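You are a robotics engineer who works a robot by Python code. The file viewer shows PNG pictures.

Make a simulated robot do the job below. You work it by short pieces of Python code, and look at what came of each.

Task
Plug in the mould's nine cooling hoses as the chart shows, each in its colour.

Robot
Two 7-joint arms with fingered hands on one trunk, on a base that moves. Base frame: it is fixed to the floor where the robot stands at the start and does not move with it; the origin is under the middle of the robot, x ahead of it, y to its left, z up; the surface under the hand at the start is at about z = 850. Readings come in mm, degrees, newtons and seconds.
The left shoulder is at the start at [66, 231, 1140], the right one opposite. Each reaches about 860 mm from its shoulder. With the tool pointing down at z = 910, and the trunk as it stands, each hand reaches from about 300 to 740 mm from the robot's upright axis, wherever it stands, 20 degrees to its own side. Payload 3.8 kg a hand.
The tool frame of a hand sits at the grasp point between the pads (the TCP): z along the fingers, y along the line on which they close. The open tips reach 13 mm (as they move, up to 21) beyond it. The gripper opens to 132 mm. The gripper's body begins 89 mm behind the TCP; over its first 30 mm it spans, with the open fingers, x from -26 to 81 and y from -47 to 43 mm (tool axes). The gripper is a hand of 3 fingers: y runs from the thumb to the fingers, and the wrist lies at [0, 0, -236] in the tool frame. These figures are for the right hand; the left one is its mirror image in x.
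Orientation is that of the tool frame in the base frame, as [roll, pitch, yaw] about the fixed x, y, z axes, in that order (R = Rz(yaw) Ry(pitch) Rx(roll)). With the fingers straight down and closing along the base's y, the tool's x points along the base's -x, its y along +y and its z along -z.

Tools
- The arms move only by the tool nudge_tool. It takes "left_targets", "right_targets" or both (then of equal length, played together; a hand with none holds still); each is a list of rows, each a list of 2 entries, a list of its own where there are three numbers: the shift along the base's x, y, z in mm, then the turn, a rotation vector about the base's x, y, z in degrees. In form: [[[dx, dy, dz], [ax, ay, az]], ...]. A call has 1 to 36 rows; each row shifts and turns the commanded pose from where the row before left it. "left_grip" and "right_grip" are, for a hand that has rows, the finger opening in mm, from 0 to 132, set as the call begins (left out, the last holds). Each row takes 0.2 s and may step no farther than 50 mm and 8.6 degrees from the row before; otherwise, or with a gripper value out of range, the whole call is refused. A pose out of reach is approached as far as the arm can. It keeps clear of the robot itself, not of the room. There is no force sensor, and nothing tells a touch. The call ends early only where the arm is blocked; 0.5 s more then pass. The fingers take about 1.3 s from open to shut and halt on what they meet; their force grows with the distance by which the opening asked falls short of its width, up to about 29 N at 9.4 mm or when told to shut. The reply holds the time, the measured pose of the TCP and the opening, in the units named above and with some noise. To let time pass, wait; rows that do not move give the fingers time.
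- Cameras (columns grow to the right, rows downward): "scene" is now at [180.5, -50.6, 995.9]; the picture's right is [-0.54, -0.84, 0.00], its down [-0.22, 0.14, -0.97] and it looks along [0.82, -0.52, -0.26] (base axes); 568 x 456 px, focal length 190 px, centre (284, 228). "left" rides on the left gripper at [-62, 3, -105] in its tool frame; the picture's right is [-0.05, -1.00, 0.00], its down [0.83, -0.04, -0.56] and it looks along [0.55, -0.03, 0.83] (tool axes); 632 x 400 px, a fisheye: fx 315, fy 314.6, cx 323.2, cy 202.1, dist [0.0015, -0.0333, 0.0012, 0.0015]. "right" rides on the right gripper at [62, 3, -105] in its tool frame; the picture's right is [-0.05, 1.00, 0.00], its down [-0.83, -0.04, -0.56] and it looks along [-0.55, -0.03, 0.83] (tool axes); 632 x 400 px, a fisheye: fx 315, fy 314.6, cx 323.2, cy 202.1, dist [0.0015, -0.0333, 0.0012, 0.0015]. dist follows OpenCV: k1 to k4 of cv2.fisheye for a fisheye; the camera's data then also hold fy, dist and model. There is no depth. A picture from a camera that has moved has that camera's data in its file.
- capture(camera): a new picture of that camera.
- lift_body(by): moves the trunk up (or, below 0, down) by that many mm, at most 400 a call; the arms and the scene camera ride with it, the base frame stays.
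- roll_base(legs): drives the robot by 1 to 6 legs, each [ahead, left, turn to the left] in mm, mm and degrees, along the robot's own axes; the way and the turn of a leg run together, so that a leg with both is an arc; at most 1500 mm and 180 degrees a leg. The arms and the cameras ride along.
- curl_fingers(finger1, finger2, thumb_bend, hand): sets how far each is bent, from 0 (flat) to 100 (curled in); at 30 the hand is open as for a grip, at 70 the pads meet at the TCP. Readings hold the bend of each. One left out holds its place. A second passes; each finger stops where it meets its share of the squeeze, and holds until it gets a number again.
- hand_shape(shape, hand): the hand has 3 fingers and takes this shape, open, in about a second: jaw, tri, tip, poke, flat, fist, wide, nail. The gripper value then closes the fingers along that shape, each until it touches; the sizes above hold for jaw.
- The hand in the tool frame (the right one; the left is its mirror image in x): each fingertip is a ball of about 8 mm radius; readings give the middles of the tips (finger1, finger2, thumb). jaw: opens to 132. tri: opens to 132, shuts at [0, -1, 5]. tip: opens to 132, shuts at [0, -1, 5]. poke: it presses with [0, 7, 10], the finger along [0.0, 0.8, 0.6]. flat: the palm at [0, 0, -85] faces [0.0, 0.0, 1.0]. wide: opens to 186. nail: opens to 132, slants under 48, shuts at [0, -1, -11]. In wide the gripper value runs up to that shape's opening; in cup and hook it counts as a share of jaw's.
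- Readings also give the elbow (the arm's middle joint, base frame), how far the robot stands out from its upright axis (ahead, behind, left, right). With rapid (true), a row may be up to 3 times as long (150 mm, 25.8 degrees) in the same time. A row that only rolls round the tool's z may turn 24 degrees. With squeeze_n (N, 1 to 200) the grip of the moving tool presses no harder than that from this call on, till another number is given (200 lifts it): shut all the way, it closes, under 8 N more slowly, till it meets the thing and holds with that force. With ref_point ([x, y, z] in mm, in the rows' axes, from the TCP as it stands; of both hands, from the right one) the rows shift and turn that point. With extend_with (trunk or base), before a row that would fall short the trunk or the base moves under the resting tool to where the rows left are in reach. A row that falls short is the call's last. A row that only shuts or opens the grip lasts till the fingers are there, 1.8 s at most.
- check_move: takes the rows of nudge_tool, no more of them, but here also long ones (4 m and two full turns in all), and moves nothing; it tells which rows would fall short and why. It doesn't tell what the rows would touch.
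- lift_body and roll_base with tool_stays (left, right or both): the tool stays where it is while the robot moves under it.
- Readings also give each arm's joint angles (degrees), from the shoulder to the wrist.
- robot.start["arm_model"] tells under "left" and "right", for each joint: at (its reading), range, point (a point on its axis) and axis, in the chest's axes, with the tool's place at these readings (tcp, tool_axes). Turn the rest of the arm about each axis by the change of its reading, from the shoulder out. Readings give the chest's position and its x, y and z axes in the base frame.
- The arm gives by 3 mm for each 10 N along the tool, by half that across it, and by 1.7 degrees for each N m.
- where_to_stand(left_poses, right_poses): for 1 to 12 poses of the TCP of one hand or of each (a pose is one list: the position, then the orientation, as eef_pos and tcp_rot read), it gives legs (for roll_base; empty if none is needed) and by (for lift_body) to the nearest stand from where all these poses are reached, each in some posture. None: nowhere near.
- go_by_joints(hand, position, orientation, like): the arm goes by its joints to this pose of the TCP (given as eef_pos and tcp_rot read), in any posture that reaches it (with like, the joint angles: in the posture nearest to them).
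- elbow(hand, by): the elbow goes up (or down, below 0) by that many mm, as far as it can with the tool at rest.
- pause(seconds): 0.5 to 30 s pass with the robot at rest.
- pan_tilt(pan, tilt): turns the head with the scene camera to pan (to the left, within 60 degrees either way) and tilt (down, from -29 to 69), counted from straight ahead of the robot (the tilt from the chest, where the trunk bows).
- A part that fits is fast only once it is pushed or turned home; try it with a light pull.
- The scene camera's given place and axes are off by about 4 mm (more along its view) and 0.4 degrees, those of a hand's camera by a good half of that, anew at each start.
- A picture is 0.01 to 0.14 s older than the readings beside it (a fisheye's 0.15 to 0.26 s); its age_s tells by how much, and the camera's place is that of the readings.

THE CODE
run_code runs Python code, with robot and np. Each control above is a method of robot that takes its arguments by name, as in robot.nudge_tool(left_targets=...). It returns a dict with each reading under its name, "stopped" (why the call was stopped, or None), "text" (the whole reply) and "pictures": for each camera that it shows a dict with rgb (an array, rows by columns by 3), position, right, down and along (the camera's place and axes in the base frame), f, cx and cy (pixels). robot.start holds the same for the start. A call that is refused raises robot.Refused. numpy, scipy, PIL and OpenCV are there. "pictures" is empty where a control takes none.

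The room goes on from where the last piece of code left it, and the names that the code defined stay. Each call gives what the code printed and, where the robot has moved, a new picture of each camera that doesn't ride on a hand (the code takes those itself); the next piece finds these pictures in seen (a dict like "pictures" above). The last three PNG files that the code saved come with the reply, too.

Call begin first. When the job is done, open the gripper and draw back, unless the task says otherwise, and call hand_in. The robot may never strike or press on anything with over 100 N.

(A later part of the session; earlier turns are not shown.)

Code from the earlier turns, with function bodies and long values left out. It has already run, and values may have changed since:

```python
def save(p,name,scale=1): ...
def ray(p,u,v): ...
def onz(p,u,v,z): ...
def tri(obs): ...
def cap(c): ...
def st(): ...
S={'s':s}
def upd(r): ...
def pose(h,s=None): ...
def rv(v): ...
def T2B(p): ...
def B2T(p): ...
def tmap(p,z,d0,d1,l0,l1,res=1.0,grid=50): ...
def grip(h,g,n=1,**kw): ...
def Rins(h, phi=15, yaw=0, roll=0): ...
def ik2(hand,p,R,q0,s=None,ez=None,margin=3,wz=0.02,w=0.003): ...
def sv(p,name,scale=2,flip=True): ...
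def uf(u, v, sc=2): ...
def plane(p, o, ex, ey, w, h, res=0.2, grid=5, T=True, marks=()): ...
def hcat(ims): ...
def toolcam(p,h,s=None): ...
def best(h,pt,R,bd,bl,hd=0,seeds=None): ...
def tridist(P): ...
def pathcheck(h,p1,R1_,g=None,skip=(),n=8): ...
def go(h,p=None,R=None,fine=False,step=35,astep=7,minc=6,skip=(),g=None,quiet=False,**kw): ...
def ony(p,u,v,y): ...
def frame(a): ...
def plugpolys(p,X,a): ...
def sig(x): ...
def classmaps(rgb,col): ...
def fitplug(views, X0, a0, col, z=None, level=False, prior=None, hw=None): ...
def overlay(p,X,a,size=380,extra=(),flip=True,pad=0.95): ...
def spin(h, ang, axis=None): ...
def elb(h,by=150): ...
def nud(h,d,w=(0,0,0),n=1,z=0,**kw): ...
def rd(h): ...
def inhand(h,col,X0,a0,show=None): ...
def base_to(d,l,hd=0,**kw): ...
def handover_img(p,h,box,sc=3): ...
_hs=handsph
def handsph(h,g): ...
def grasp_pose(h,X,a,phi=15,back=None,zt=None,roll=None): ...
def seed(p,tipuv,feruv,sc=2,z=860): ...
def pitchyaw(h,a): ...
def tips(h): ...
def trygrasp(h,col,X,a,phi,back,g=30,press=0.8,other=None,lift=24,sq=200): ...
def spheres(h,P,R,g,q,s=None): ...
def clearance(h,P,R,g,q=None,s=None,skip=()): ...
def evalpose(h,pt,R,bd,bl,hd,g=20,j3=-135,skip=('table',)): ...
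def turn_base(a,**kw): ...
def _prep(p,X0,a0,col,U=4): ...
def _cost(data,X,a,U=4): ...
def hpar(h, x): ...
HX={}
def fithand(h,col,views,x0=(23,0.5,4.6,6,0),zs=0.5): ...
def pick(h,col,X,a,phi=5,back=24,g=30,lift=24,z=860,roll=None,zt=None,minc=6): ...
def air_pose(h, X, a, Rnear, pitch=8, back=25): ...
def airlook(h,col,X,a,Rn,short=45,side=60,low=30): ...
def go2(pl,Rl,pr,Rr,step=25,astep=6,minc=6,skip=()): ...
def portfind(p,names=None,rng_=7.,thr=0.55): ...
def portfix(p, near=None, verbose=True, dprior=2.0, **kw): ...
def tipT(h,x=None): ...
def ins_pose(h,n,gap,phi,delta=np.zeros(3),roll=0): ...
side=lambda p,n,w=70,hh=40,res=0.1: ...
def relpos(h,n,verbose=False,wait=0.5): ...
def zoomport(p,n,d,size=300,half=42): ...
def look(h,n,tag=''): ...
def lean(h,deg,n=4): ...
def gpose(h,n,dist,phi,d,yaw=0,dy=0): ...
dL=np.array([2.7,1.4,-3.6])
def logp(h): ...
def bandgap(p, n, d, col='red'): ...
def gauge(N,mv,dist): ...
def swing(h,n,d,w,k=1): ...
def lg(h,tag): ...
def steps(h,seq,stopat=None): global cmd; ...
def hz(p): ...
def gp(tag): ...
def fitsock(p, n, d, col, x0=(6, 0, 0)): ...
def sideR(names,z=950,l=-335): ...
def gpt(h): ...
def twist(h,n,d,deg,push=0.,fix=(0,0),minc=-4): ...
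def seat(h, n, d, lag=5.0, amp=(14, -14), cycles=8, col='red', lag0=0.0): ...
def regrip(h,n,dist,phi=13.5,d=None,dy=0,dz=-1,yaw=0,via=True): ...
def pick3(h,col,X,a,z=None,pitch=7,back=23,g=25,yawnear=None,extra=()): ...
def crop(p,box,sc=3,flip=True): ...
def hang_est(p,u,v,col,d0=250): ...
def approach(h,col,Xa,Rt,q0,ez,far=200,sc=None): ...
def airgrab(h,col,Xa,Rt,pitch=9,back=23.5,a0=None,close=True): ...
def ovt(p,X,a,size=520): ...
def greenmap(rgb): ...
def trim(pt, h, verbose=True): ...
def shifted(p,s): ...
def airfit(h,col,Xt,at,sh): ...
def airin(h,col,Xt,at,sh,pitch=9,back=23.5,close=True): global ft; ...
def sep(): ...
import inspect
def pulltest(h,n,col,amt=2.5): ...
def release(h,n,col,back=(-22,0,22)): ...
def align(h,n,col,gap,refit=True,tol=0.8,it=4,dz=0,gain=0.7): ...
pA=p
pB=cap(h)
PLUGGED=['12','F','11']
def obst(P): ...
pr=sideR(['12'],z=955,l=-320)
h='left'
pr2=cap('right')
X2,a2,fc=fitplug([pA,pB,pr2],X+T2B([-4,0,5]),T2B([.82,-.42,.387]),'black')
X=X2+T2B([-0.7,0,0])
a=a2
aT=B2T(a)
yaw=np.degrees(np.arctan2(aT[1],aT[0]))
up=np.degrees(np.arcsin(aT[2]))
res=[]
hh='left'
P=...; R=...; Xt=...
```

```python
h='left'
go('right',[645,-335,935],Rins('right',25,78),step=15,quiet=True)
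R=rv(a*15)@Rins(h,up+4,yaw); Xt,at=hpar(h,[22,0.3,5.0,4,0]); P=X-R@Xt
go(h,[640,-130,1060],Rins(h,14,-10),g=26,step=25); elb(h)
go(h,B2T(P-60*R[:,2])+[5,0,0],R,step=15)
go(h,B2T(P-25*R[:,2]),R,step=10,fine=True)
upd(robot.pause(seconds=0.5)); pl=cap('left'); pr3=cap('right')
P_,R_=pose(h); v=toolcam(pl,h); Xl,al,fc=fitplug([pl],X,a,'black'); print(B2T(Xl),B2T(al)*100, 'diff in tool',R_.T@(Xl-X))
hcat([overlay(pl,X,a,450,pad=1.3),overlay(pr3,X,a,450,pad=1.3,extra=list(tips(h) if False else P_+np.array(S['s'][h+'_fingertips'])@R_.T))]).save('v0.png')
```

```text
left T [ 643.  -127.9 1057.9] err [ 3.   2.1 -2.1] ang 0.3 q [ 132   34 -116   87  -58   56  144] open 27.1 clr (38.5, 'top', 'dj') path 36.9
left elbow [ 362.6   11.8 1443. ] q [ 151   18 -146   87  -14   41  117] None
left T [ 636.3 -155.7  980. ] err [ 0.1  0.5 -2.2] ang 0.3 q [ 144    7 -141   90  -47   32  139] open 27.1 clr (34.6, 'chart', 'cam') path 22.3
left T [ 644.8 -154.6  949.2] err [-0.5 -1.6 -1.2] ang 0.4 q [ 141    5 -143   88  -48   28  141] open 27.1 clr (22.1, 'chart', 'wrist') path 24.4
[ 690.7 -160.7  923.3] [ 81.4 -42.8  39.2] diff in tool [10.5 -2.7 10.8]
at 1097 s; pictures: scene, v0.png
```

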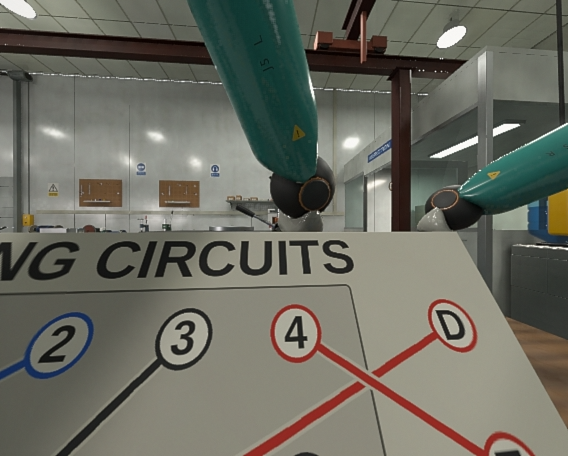

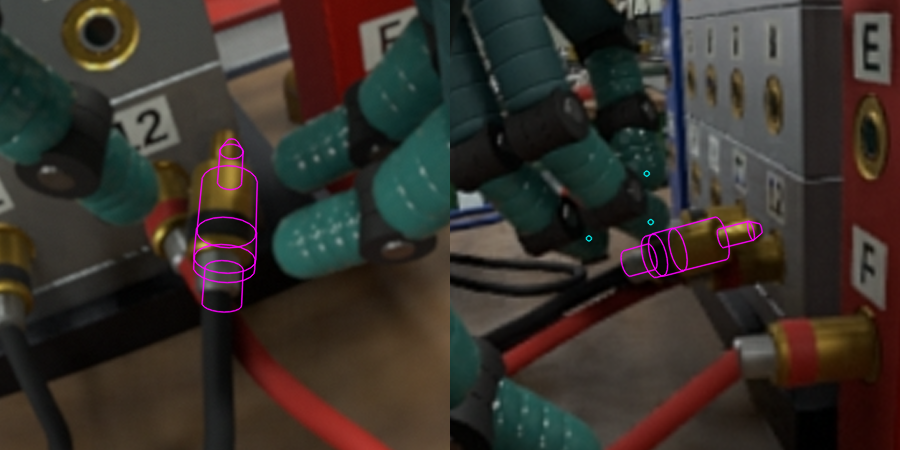

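```python
go(h,B2T(P-8*R[:,2]),R,step=8,fine=True,minc=-2,g=23)
go(h,B2T(P),R,step=4,fine=True,minc=-2)
pl=cap('left'); pr3=cap('right'); P_,R_=pose(h); ims=[overlay(pl,X,a,330,pad=1.1),overlay(pr3,X,a,330,pad=1.1,extra=list(P_+np.array(S['s'][h+'_fingertips'])@R_.T))]
grip(h,0,n=5,squeeze_n=200); rd(h)
v=toolcam(cap(h),h); Xh,ah=fithand(h,'black',[v],x0=(22,-2,4.6,4,0)); ims.append(overlay(v,Xh,ah,330)); hcat(ims).save('v0.png')
```

```text
left T [ 650.8 -151.7  935.9] err [-1.5 -0.3  1. ] ang 0.7 q [ 139    4 -144   86  -48   28  140] open 21.3 clr (9.4, 'plug12', 'tip') path 9.9
left T [ 654.8 -148.9  927.9] err [-0.7  1.7  0.3] ang 0.6 q [ 138    4 -145   86  -49   28  140] open 21.6 clr (2.9, 'plug12', 'tip') path 1.7
left [ 654.6 -148.9  927.4] [-164.9, -19.1, -47.5] open 12.6 [[-11.7, 11.5, 4.6], [11.6, 14.8, 5.5], [0.1, -12.5, 2.9]]
left in hand: back 26.9 y -3.0 z 4.9 pitch 4.1 yaw -2.5 f -9.9
at 1107 s; pictures: scene, v0.png
```

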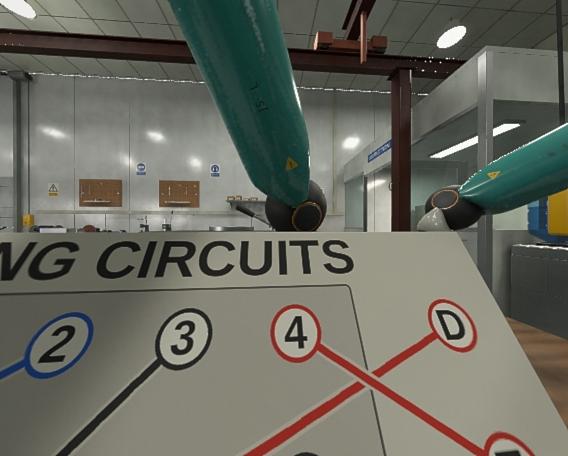

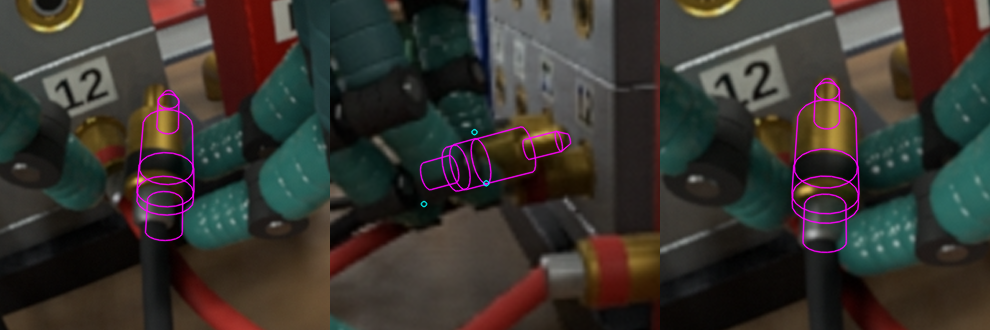

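```python
grip(h,22,n=3)
P1=B2T(pose(h)[0])+3.8*B2T(a)+[0,0,-0.3]
go(h,P1,R,step=4,fine=True,minc=-2)
grip(h,0,n=5,squeeze_n=200); rd(h)
v=toolcam(cap(h),h); Xh,ah=fithand(h,'black',[v],x0=(23,-2.5,4.6,4,0)); ims=[overlay(v,Xh,ah,400)]; hcat(ims).save('v0.png')
```

```text
left T [ 658.  -150.9  928.6] err [ 0.  -0.5  0.3] ang 0.5 q [ 137    3 -145   84  -48   29  140] open 21.2 clr (2.5, 'plug12', 'tip') path 2.4
left [ 658.3 -150.7  928.6] [-164.3, -19.4, -47.3] open 12.3 [[-12.4, 13.2, 5.0], [11.6, 14.2, 5.5], [0.3, -12.6, 3.0]]
left in hand: back 23.1 y -2.0 z 5.0 pitch 0.5 yaw -4.7 f -14.6
at 1113 s; pictures: scene, v0.png
```

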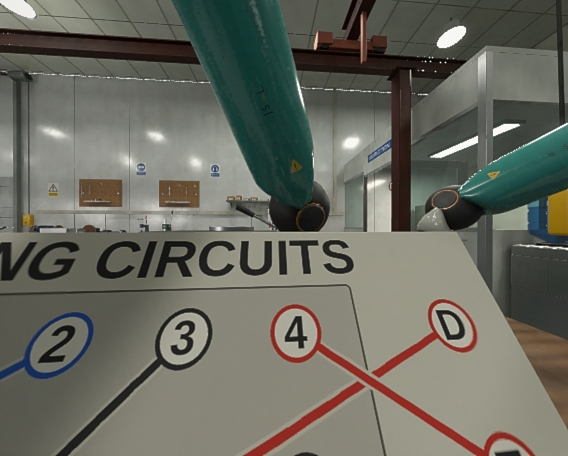

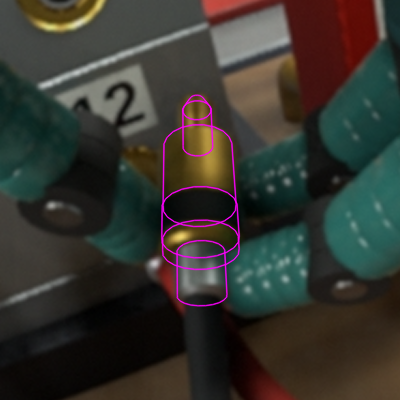

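```python
n='8'
go(h,B2T(pose(h)[0])+[-14,0,18],step=6,minc=-2,quiet=True)
P,R=ins_pose(h,n,21,4,dL); go(h,P+[-4,0,-12],R,step=10,astep=4)
upd(robot.pause(seconds=0.5)); v=toolcam(cap(h),h); Xh,ah=fithand(h,'black',[v],x0=HX[h]); ims=[overlay(v,Xh,ah,330)]
assert S['s'][h+'_opening']>9
go('right',[650,-330,975],Rins('right',28,80),step=15,quiet=True)
P,R=ins_pose(h,n,17,4,dL); go(h,P,R,step=10,fine=True)
p,d=align(h,n,'black',17,refit=False); ims.append(zoomport(p,n,d,330))
pr=cap('right'); hcat(ims).save('v0.png'); side(pr,n,110,50,0.13).save('v1.png')
```

```text
left T [ 642.  -141.5  965.3] err [0.9 0.1 2.2] ang 0.3 q [ 128   19 -130   74  -36   52  134] open 12.3 clr (17.0, 'top', 'box') path 18.0
left in hand: back 21.5 y -0.8 z 5.0 pitch -0.2 yaw -3.8 f -14.2
left T [ 651.1 -140.6  974.3] err [ 0.2 -0.2 -0.4] ang 0.3 q [ 128   19 -130   71  -35   54  133] open 12.3 clr (6.5, 'top', 'box') path 6.9
 gap 17 err [-0.  -0.2 -0.3] axis [99.7 -0.1  7.1] d [ 2.9  1.2 -3.6] 5
at 1122 s; pictures: scene, v0.png, v1.png
```

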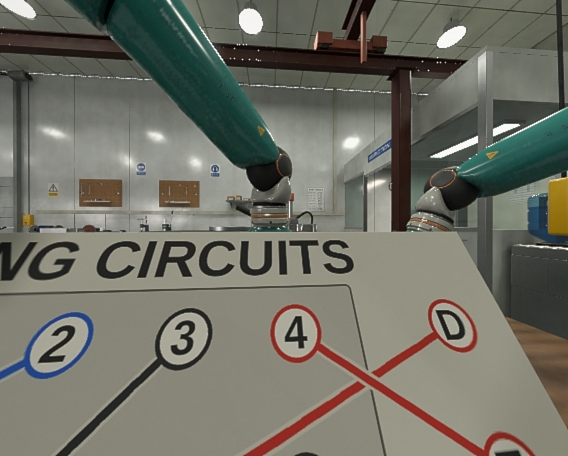

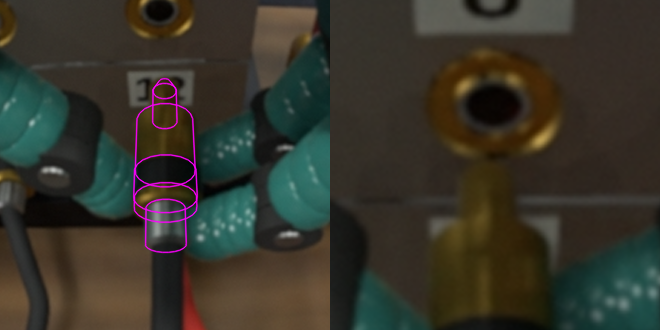

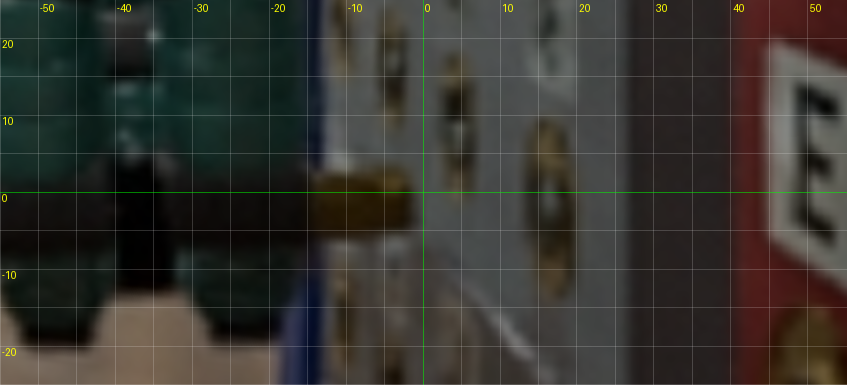

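```python
go('right',[660,-340,1075],Rins('right',42,84),step=15)
upd(robot.pause(seconds=0.7)); pr=cap('right'); sv(pr,'v0.png')
plane(pr,[670,-141,1070],[1,0,0],[0,0,1],200,240,0.3).save('v1.png')
```

```text
right T [ 660.2 -341.  1069.9] err [ 0.2 -1.  -5.1] ang 0.2 q [100  76 -95  84 -33  61  19] open 49.8 clr (74.4, 'red', 'tip') path 69.1
at 1125 s; pictures: scene, v0.png, v1.png
```

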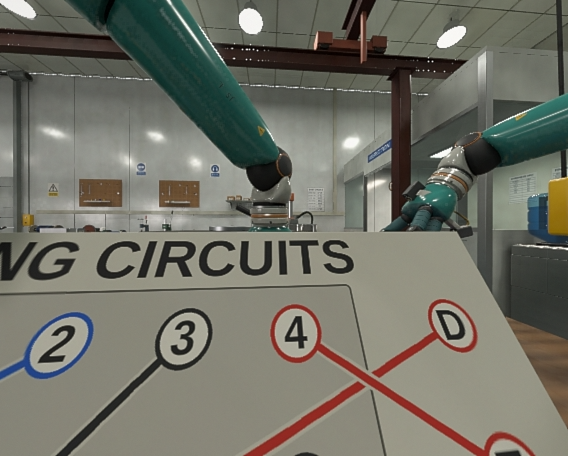

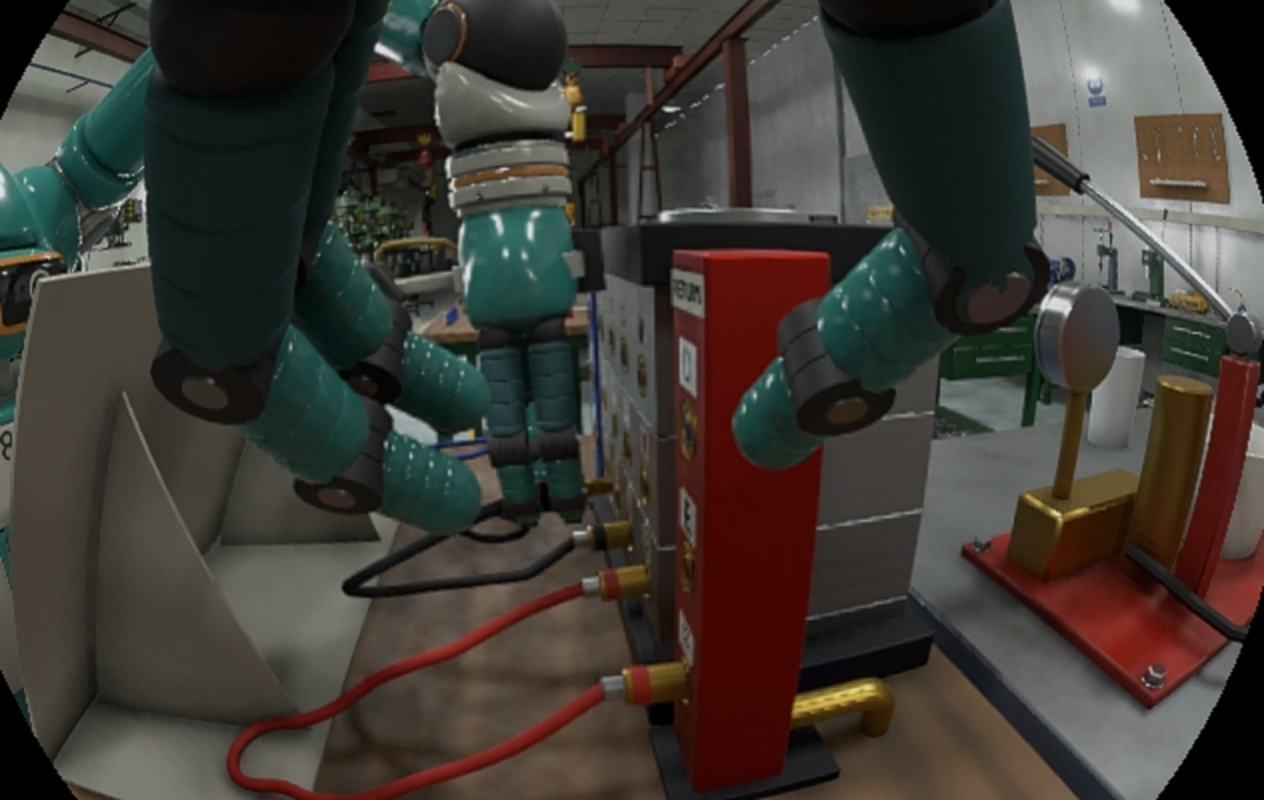

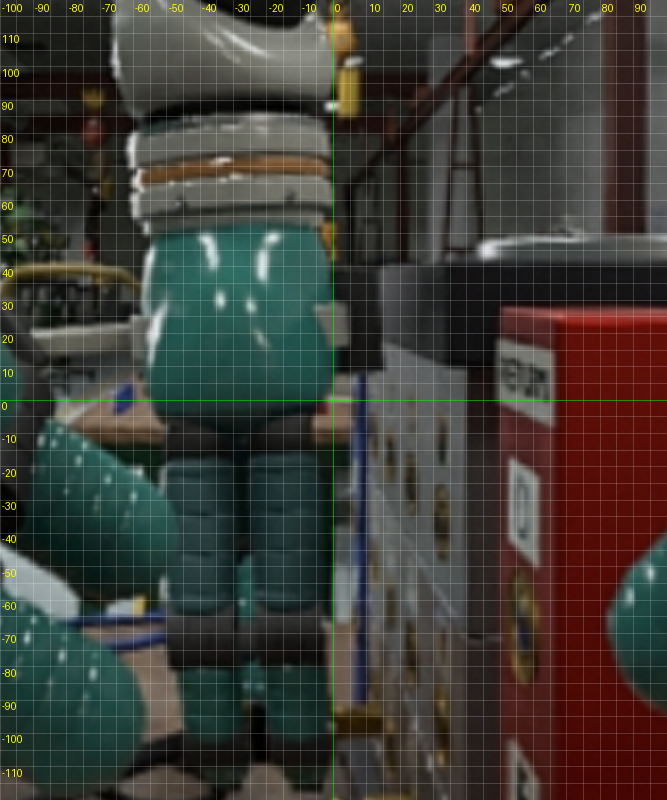

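```python
def handsph(h,g):
    nm,A=_hs(h,g); sg=1 if h=='right' else -1
    B_=[[-36*sg,y,z,4] for y in (-10,0,10) for z in (-105,-117,-130)]
    return nm+['box']*9,np.vstack([A,B_])
go('right',[655,-340,985],Rins('right',30,82),step=15,quiet=True)
P,R=ins_pose(h,n,10,11.5,dL); go(h,P,R,step=6,astep=3,fine=True)
p,d=align(h,n,'black',3,refit=False,dz=-0.3); ims=[zoomport(p,n,d,330)]
print(clearance(h,*pose(h),12,S['s'][h+'_joint angles'],S['s'])[:2])
pr=cap('right'); hcat(ims).save('v0.png'); side(pr,n,110,50,0.13).save('v1.png')
```

```text
left T [ 658.1 -141.1  970.1] err [ 0.2 -0.7  0.2] ang 0.4 q [ 132   18 -134   79  -39   43  139] open 12.3 clr (16.1, 'top', 'box') path 9.9
 gap 3 err [-6.4 -1.4  0.1] axis [98.  -0.5 19.9] d [ 2.3  2.  -3.4] 5
 gap 3 err [-0.3  1.  -2.5] axis [98.  -0.5 19.9] d [ 3.3  1.5 -2.6] 6
 gap 3 err [ 1.4 -1.  -1. ] axis [98.  -0.5 19.9] d [ 2.4  1.3 -3.8] 5
 gap 3 err [-0.7 -0.1  0.8] axis [98.  -0.5 19.9] d [ 1.5  1.6 -3.4] 5
 gap 3 err [-0.7  0.7 -2.2] axis [98.  -0.5 19.9] d [ 3.   0.7 -2.3] 6
[(10.5, 'top', 'box'), (17.8, 'mould', 'tip')]
at 1135 s; pictures: scene, v0.png, v1.png
```

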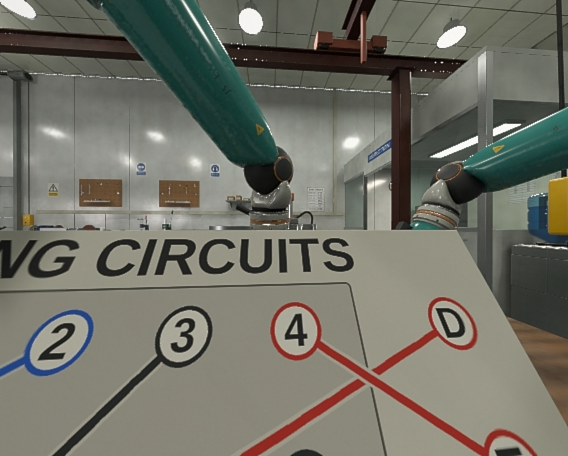

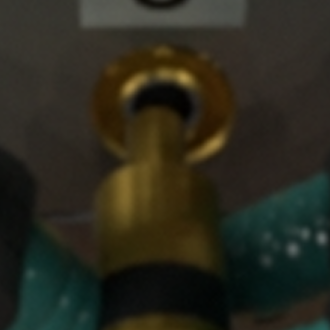

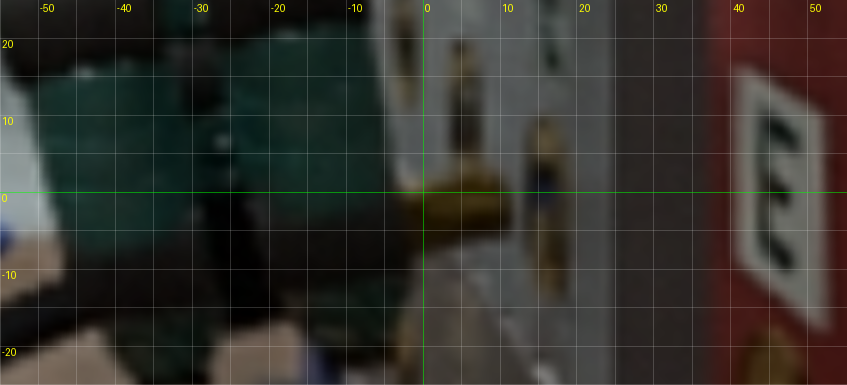

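```python
ims=[]
nud(h,[0,-0.4,0.3]); p0=B2T(pose(h)[0]); cmd=0; t0_=np.array([-4.3,0,0])
steps(h,[2,2,2,1.5,1]); g_,p,d=look(h,n,'fed'); logp(h)
print(clearance(h,*pose(h),12,S['s'][h+'_joint angles'],S['s'])[:2])
pr=cap('right'); hcat(ims).save('v0.png'); side(pr,n,110,50,0.13).save('v1.png')
```

```text
pos/lag: 2.0/-0.0 4.3/-0.3 5.9/0.1 6.6/0.9 7.2/1.3
fed grasp pt - port [-32.6  -2.3  -6.6] lean 11.2 open 12.3 [[-12.4, 13.2, 5.0], [11.6, 14.2, 5.5], [0.3, -12.6, 3.0]]
cmd 8.5 moved [ 7.2 -1.9 -1.6] lag 1.3 depth 2.9 lean 11.2 open 12.3
[(4.3, 'top', 'box'), (11.0, 'mould', 'tip')]
at 1139 s; pictures: scene, v0.png, v1.png
```

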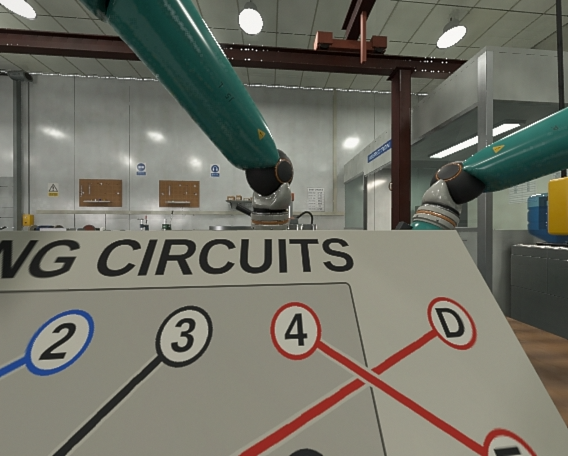

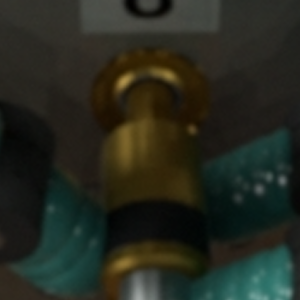

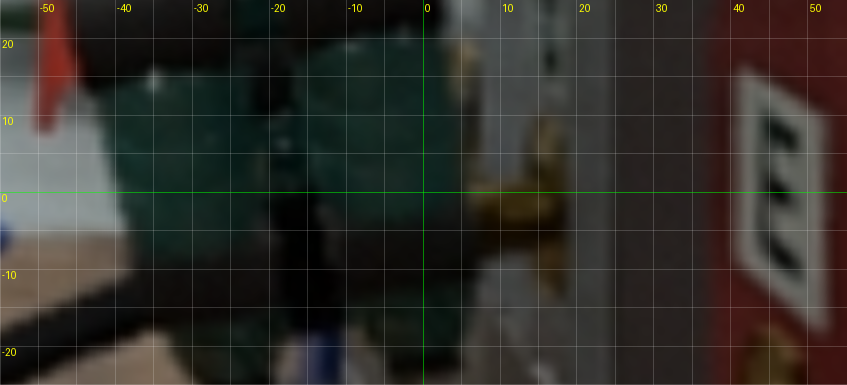

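```python
ims=[]
for i in range(3):
    P_,R_=pose(h); nud(h,[0.8,0.4,2.1],[0,-0.9,0],n=2,z=1,ref_point=list(map(float,R_@np.array([0,0,4.6])))); cmd+=0.8
    g_,p,d=look(h,n,'up'); logp(h)
print(clearance(h,*pose(h),12,S['s'][h+'_joint angles'],S['s'])[:2])
pr=cap('right'); hcat(ims).save('v0.png'); side(pr,n,110,50,0.13).save('v1.png')
```

```text
up grasp pt - port [-31.8  -2.   -5.4] lean 12.1 open 12.2 [[-12.4, 13.2, 5.0], [11.6, 14.2, 5.5], [0.3, -12.6, 3.0]]
cmd 9.3 moved [ 7.  -0.8  0.4] lag 2.3 depth 2.7 lean 12.1 open 12.2
up grasp pt - port [-32.2  -1.4  -5. ] lean 12.6 open 12.1 [[-12.4, 13.2, 5.0], [11.6, 14.2, 5.5], [0.3, -12.6, 3.0]]
cmd 10.1 moved [ 7.1 -0.1  1.2] lag 3.0 depth 2.8 lean 12.6 open 12.1
up grasp pt - port [-30.8   0.6  -7. ] lean 13.3 open 12.0 [[-11.9, 13.3, 4.1], [11.4, 15.1, 5.9], [0.4, -12.1, 3.1]]
cmd 10.9 moved [8.  0.8 1. ] lag 2.9 depth 3.7 lean 13.3 open 12.0
[(5.6, 'top', 'box'), (10.1, 'mould', 'tip')]
at 1143 s; pictures: scene, v0.png, v1.png
```

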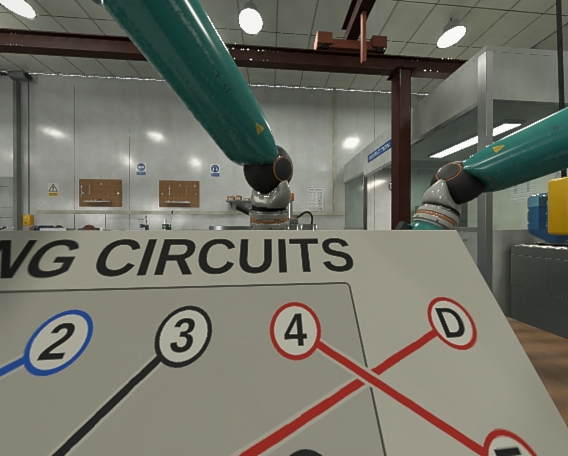

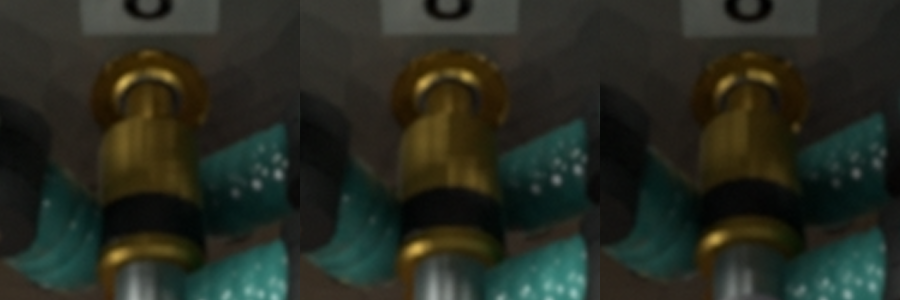

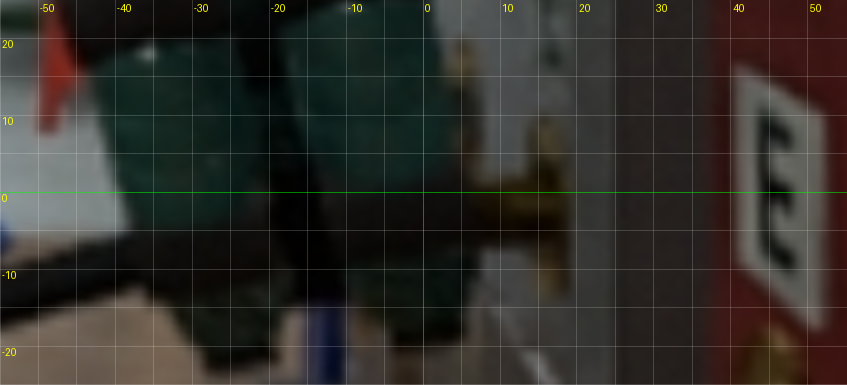

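```python
ims=[]
grip(h,0,n=4,squeeze_n=12); g_,p,d=look(h,n,'soft'); logp(h)
grip(h,0,n=4,squeeze_n=6); g_,p,d=look(h,n,'soft'); logp(h)
pr=cap('right'); hcat(ims).save('v0.png'); side(pr,n,110,50,0.13).save('v1.png')
```

```text
soft grasp pt - port [-30.4   0.4  -3.9] lean 13.5 open 10.6 [[-11.8, 13.0, 4.8], [11.4, 15.1, 5.9], [-0.1, -13.0, 3.4]]
cmd 10.9 moved [7.7 0.6 2.5] lag 3.2 depth 3.4 lean 13.5 open 10.6
soft grasp pt - port [-29.7  -0.8  -3.2] lean 13.7 open 10.0 [[-11.8, 13.0, 4.8], [11.7, 15.5, 7.6], [0.6, -14.2, 4.4]]
cmd 10.9 moved [ 9.3 -0.6  3.3] lag 1.6 depth 5.0 lean 13.7 open 10.0
at 1146 s; pictures: scene, v0.png, v1.png
```

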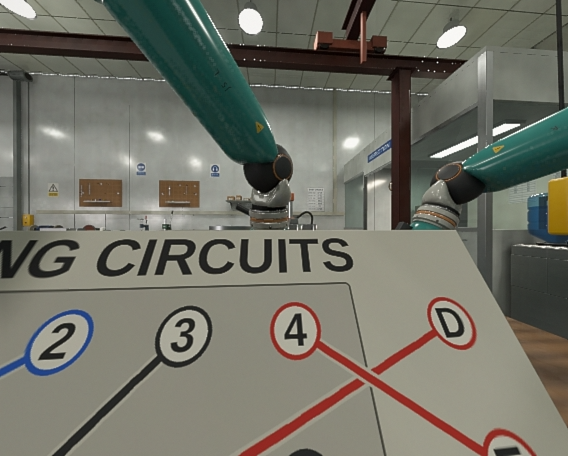

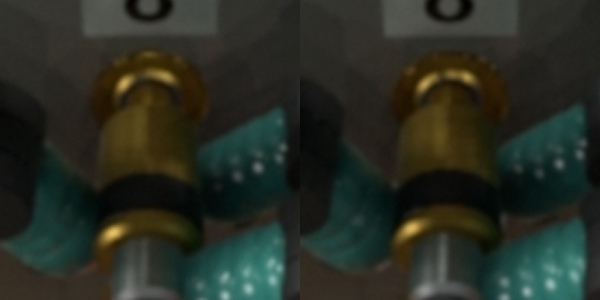

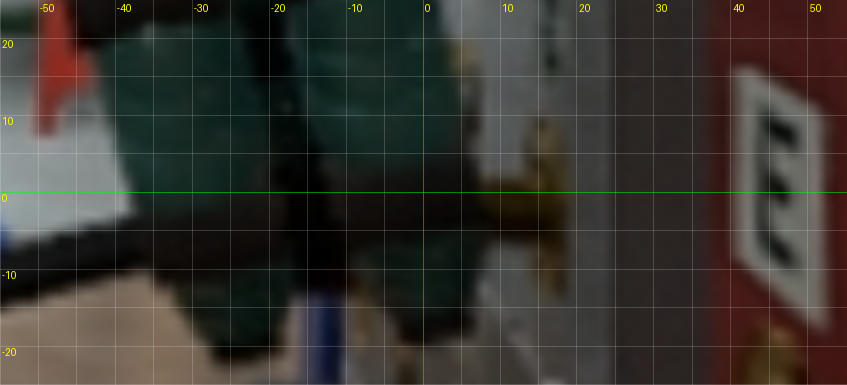

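```python
ims=[]
P_,R_=pose(h); nud(h,[0.5,0,2.2],[0,-2.3,0],n=4,z=2,ref_point=list(map(float,R_@np.array([0,0,4.6])))); cmd+=0.5
grip(h,0,n=4,squeeze_n=200); g_,p,d=look(h,n,'firm'); logp(h)
steps(h,[1.5,1.5,1.5]); g_,p,d=look(h,n,'fed'); logp(h); print('bandgap',bandgap(p,n,d,'black'))
print(clearance(h,*pose(h),12,S['s'][h+'_joint angles'],S['s'])[:2])
pr=cap('right'); hcat(ims).save('v0.png'); side(pr,n,110,50,0.13).save('v1.png')
```

```text
firm grasp pt - port [-29.4  -1.9  -0.4] lean 16.0 open 11.2 [[-12.2, 11.5, 4.7], [12.3, 14.9, 5.8], [0.0, -11.7, 2.8]]
cmd 11.4 moved [ 9.3 -1.   6.5] lag 2.1 depth 5.0 lean 16.0 open 11.2
pos/lag: 10.0/2.9 10.3/4.1 11.7/4.2
fed grasp pt - port [-28.   -0.6   0.1] lean 15.9 open 11.2 [[-12.6, 12.1, 4.3], [12.3, 14.9, 5.8], [0.0, -11.7, 2.8]]
cmd 15.9 moved [11.7 -0.2  7.1] lag 4.2 depth 7.4 lean 15.9 open 11.2
bandgap 2.7999999999999297
[(6.4, 'mould', 'tip'), (6.6, 'top', 'box')]
at 1151 s; pictures: scene, v0.png, v1.png
```

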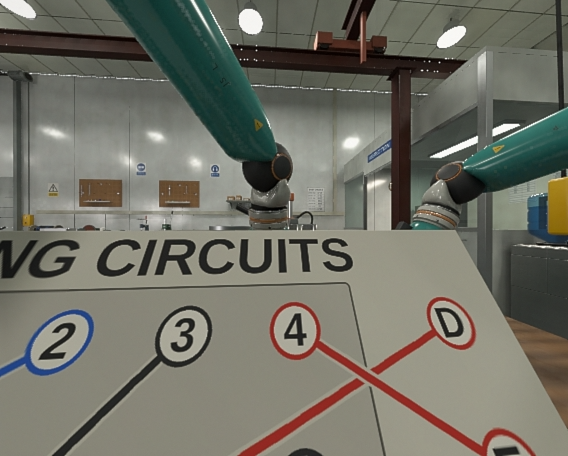

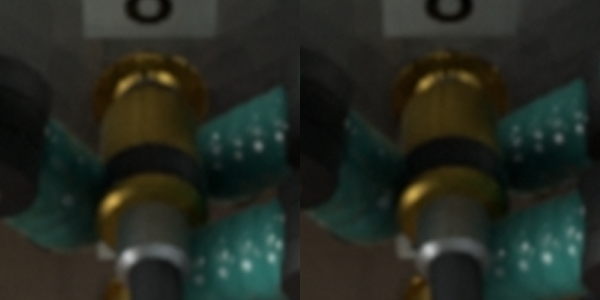

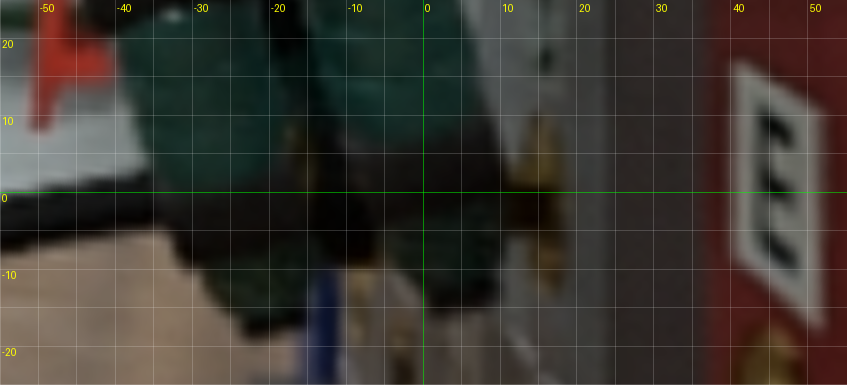

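```python
ims=[]
adv=seat(h,n,np.array([2.7,0,-2.8]),amp=(14,-14),col='black',lag0=4.0)
g_,p,d=look(h,n); print('bandgap',bandgap(p,n,d,'black'))
print(clearance(h,*pose(h),12,S['s'][h+'_joint angles'],S['s'])[:2])
pr=cap('right'); hcat(ims).save('v0.png'); side(pr,n,110,50,0.13).save('v1.png')
```

```text
pushed 0.3 1.9(1.2,-0.4) 1.8(-1.1,-0.3) 4.3(0.7,-0.7) 4.5(-0.5,-2.2) 5.5(1.4,-1.5) 5.5(-1.0,-2.8) 5.6(0.8,-3.9) end 6.0 lag 4.5
 grasp pt - port [-22.   -0.   -4.5] lean 16.4 open 11.7 [[-12.3, 10.5, 3.8], [12.3, 15.7, 5.4], [-0.3, -10.1, 2.5]]
bandgap -2.7000000000000526
[(0.7, 'mould', 'tip'), (2.1, 'top', 'box')]
at 1168 s; pictures: scene, v0.png, v1.png
```

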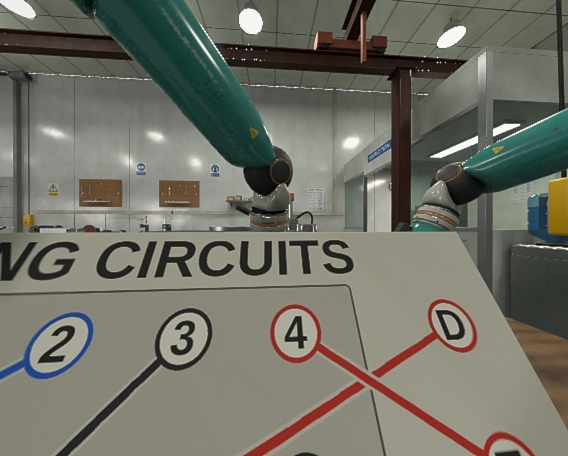

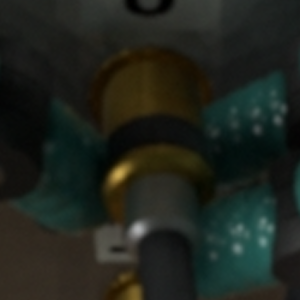

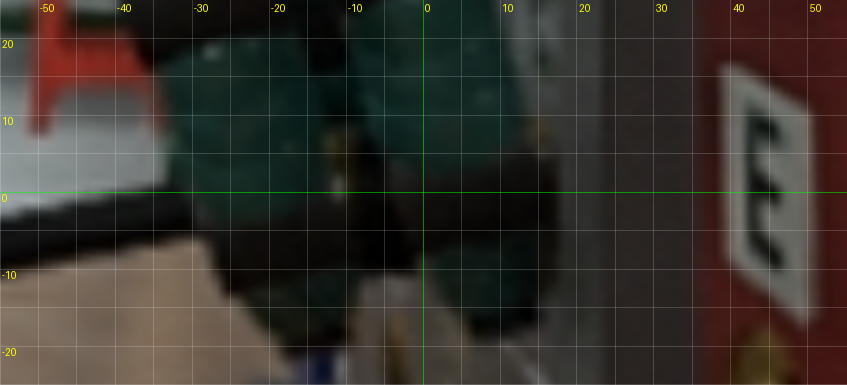

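```python
ims=[]
pulltest(h,n,'black'); p=release(h,n,'black',back=(-22,0,26))
go(h,[640,-100,1060],Rins(h,15,0),step=20)
pr=cap('right'); hcat(ims).save('v0.png'); hcat([side(pr,k,70,40,0.11) for k in ['8','12']]).save('v1.png'); sv(cap(h),'v2.png')
```

```text
pull: moved -0.1 of 2.5 bandgap -3.1
released: bandgap -1.6
left T [ 638.2  -96.4 1060.6] err [-1.8  3.6  0.6] ang 0.2 q [ 141   32 -130   91  -47   48  148] open 29.3 clr (37.1, 'top', 'dj') path 25.2
at 1174 s; pictures: scene, v0.png, v1.png, v2.png
```

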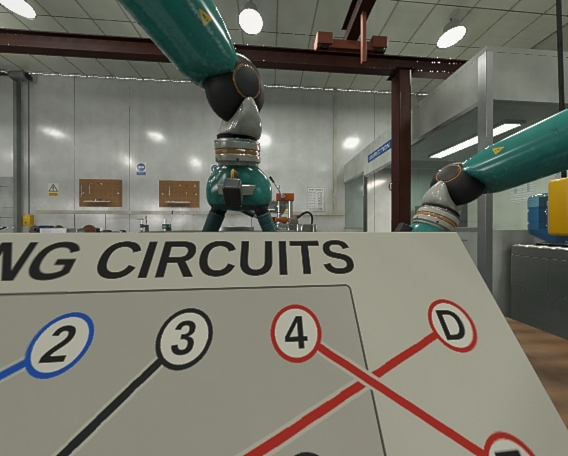

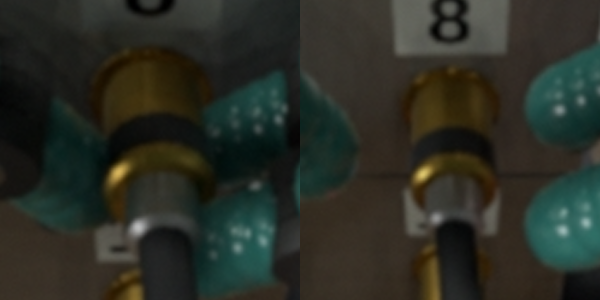

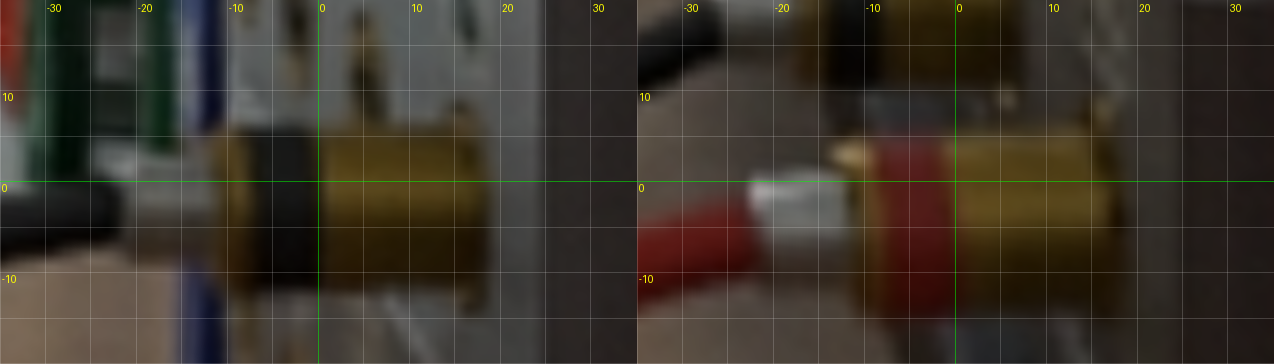

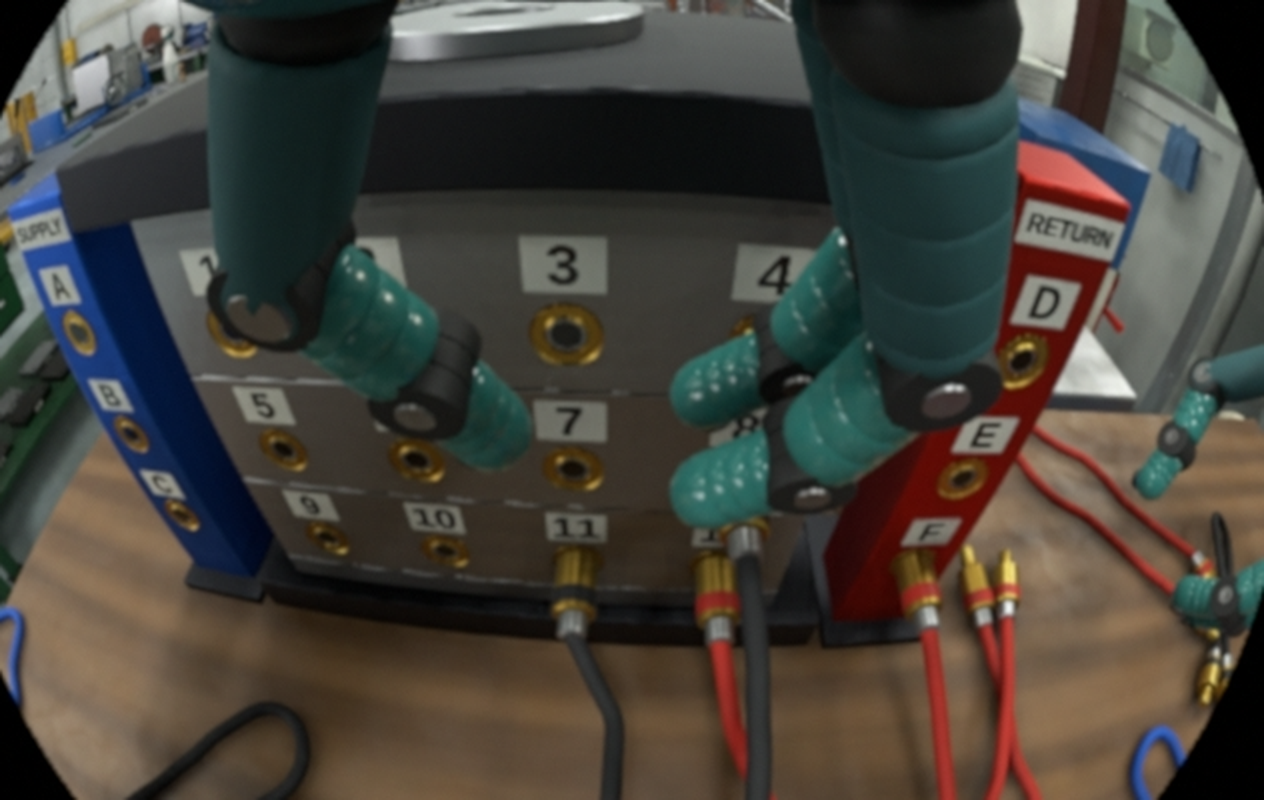

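```python
PLUGGED.append('8')
go('right',[620,-380,1250],Rins('right',10,20),g=30,quiet=True)
go('left',[600,0,1250],Rins('left',5,0),g=100,quiet=True)
base_to(136,60)
go('left',[560,200,1120],Rins('left',-25,0))
upd(robot.pause(seconds=0.7)); pl=cap('left'); sv(pl,'v0.png'); tmap(pl,858,290,890,0,350,0.7).save('v1.png')
```

```text
base [136.9  59.    0.5] None
left T [ 559.6  202.  1121.6] err [-0.4  2.   1.6] ang 0.1 q [ 132   45 -122   75  -29   95  126] open 99.1 clr (73.3, 'chart', 'tip') path 71.8
at 1185 s; pictures: scene, v0.png, v1.png
```

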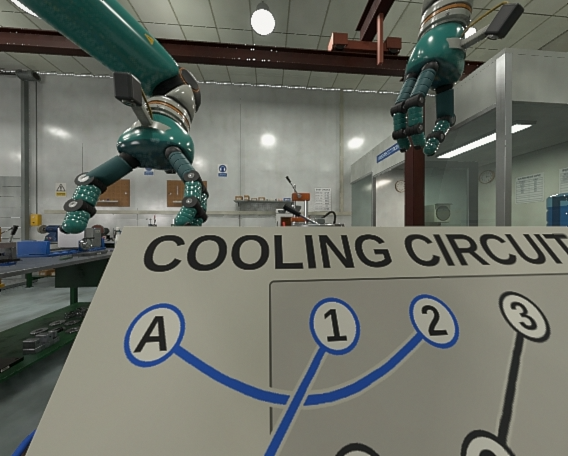

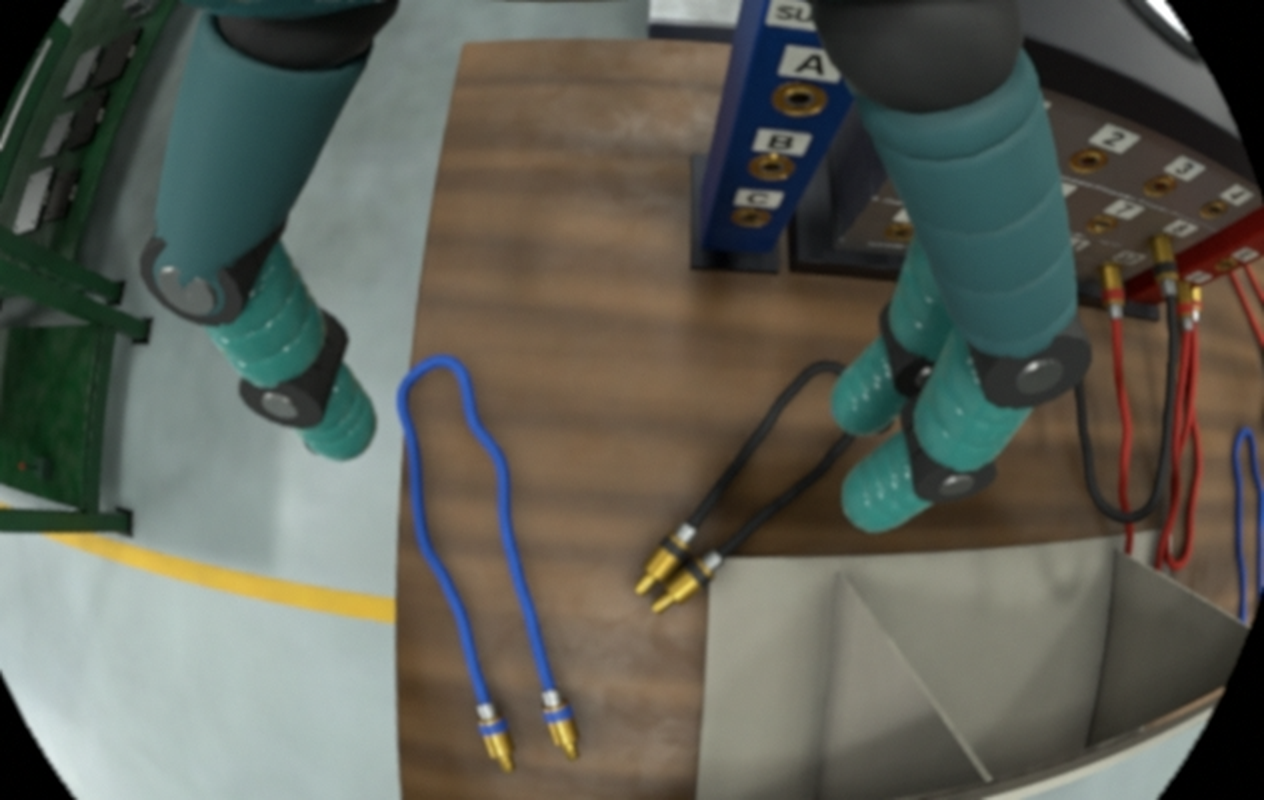

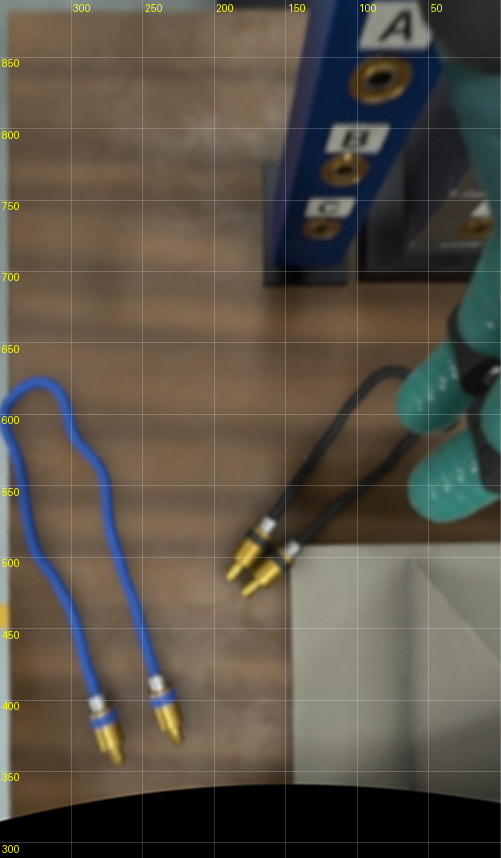

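```python
ps=cap('scene')
def ond(p,u,v,d):
    o=B2T(np.array(p['position'])); r_=B2T(ray(p,u,v)); return o+r_*(d-o[0])/r_[0]
print('cam',B2T(np.array(ps['position'])),'top-left',ond(ps,123,226,497))
for uv in [(708,558),(697,795),(842,570),(1115,548)]: print(uv,B2T(onz(pl,*uf(*uv,2),855)))
p00=robot.start['pictures']['scene']; save(p00,'v0.png',2)
```

```text
cam [ 334.1   53.4 1114.5] top-left [ 497.   170.8 1115.9]
(708, 558) [507.2 148.1 855. ]
(697, 795) [343.3 143.4 855. ]
(842, 570) [500.1  60.7 855. ]
(1115, 548) [ 502.8 -185.3  855. ]
at 1185 s; pictures: v0.png
```

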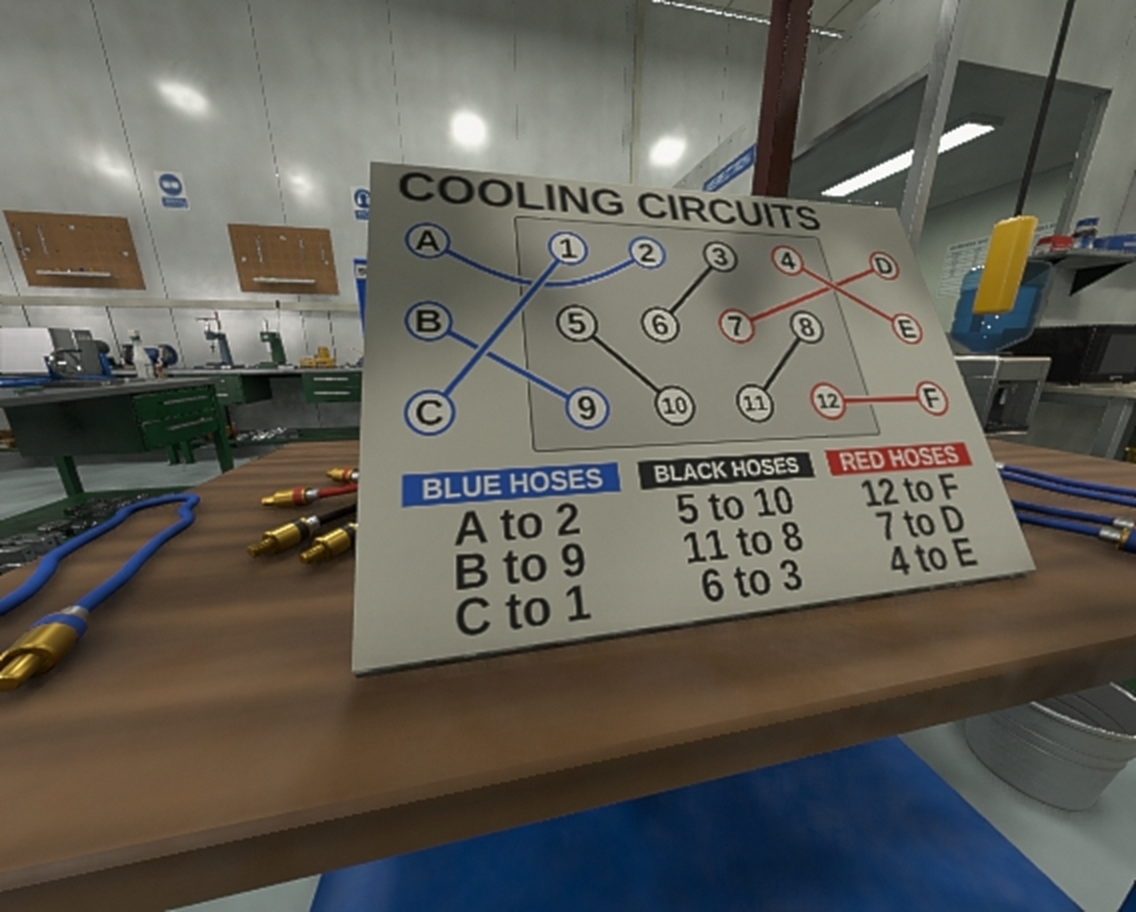

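```python
bl_=B2T(onz(p00,355/2,673/2,852)); br_=B2T(onz(p00,1035/2,573/2,852)); print('start bottom corners',bl_,br_)
for zz in [1100,1114]: print('start top',B2T(onz(p00,370/2,162/2,zz)),B2T(onz(p00,895/2,210/2,zz)))
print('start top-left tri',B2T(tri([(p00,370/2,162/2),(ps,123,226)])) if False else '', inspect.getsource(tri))
print(B2T(np.array(p00['position'])))
def onl(p,u,v,l):
    o=B2T(np.array(p['position'])); r_=B2T(ray(p,u,v)); return o+r_*(l-o[1])/r_[1]
print('start TL at l of BL',onl(p00,370/2,162/2,bl_[1]),'TR',onl(p00,895/2,210/2,br_[1]))
print('now TL',onl(ps,123,226,145))
save(ps,'v0.png',2)
```

```text
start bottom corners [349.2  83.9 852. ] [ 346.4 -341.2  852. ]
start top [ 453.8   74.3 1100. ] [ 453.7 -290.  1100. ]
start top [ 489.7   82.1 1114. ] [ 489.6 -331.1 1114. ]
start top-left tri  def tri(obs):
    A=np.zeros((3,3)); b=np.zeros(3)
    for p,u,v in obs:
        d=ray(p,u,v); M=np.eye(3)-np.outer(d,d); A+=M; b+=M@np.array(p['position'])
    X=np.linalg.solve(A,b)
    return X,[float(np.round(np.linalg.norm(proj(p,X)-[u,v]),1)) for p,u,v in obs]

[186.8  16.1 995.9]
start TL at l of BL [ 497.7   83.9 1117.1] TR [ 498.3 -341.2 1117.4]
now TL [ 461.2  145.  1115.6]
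at 1185 s; pictures: v0.png
```

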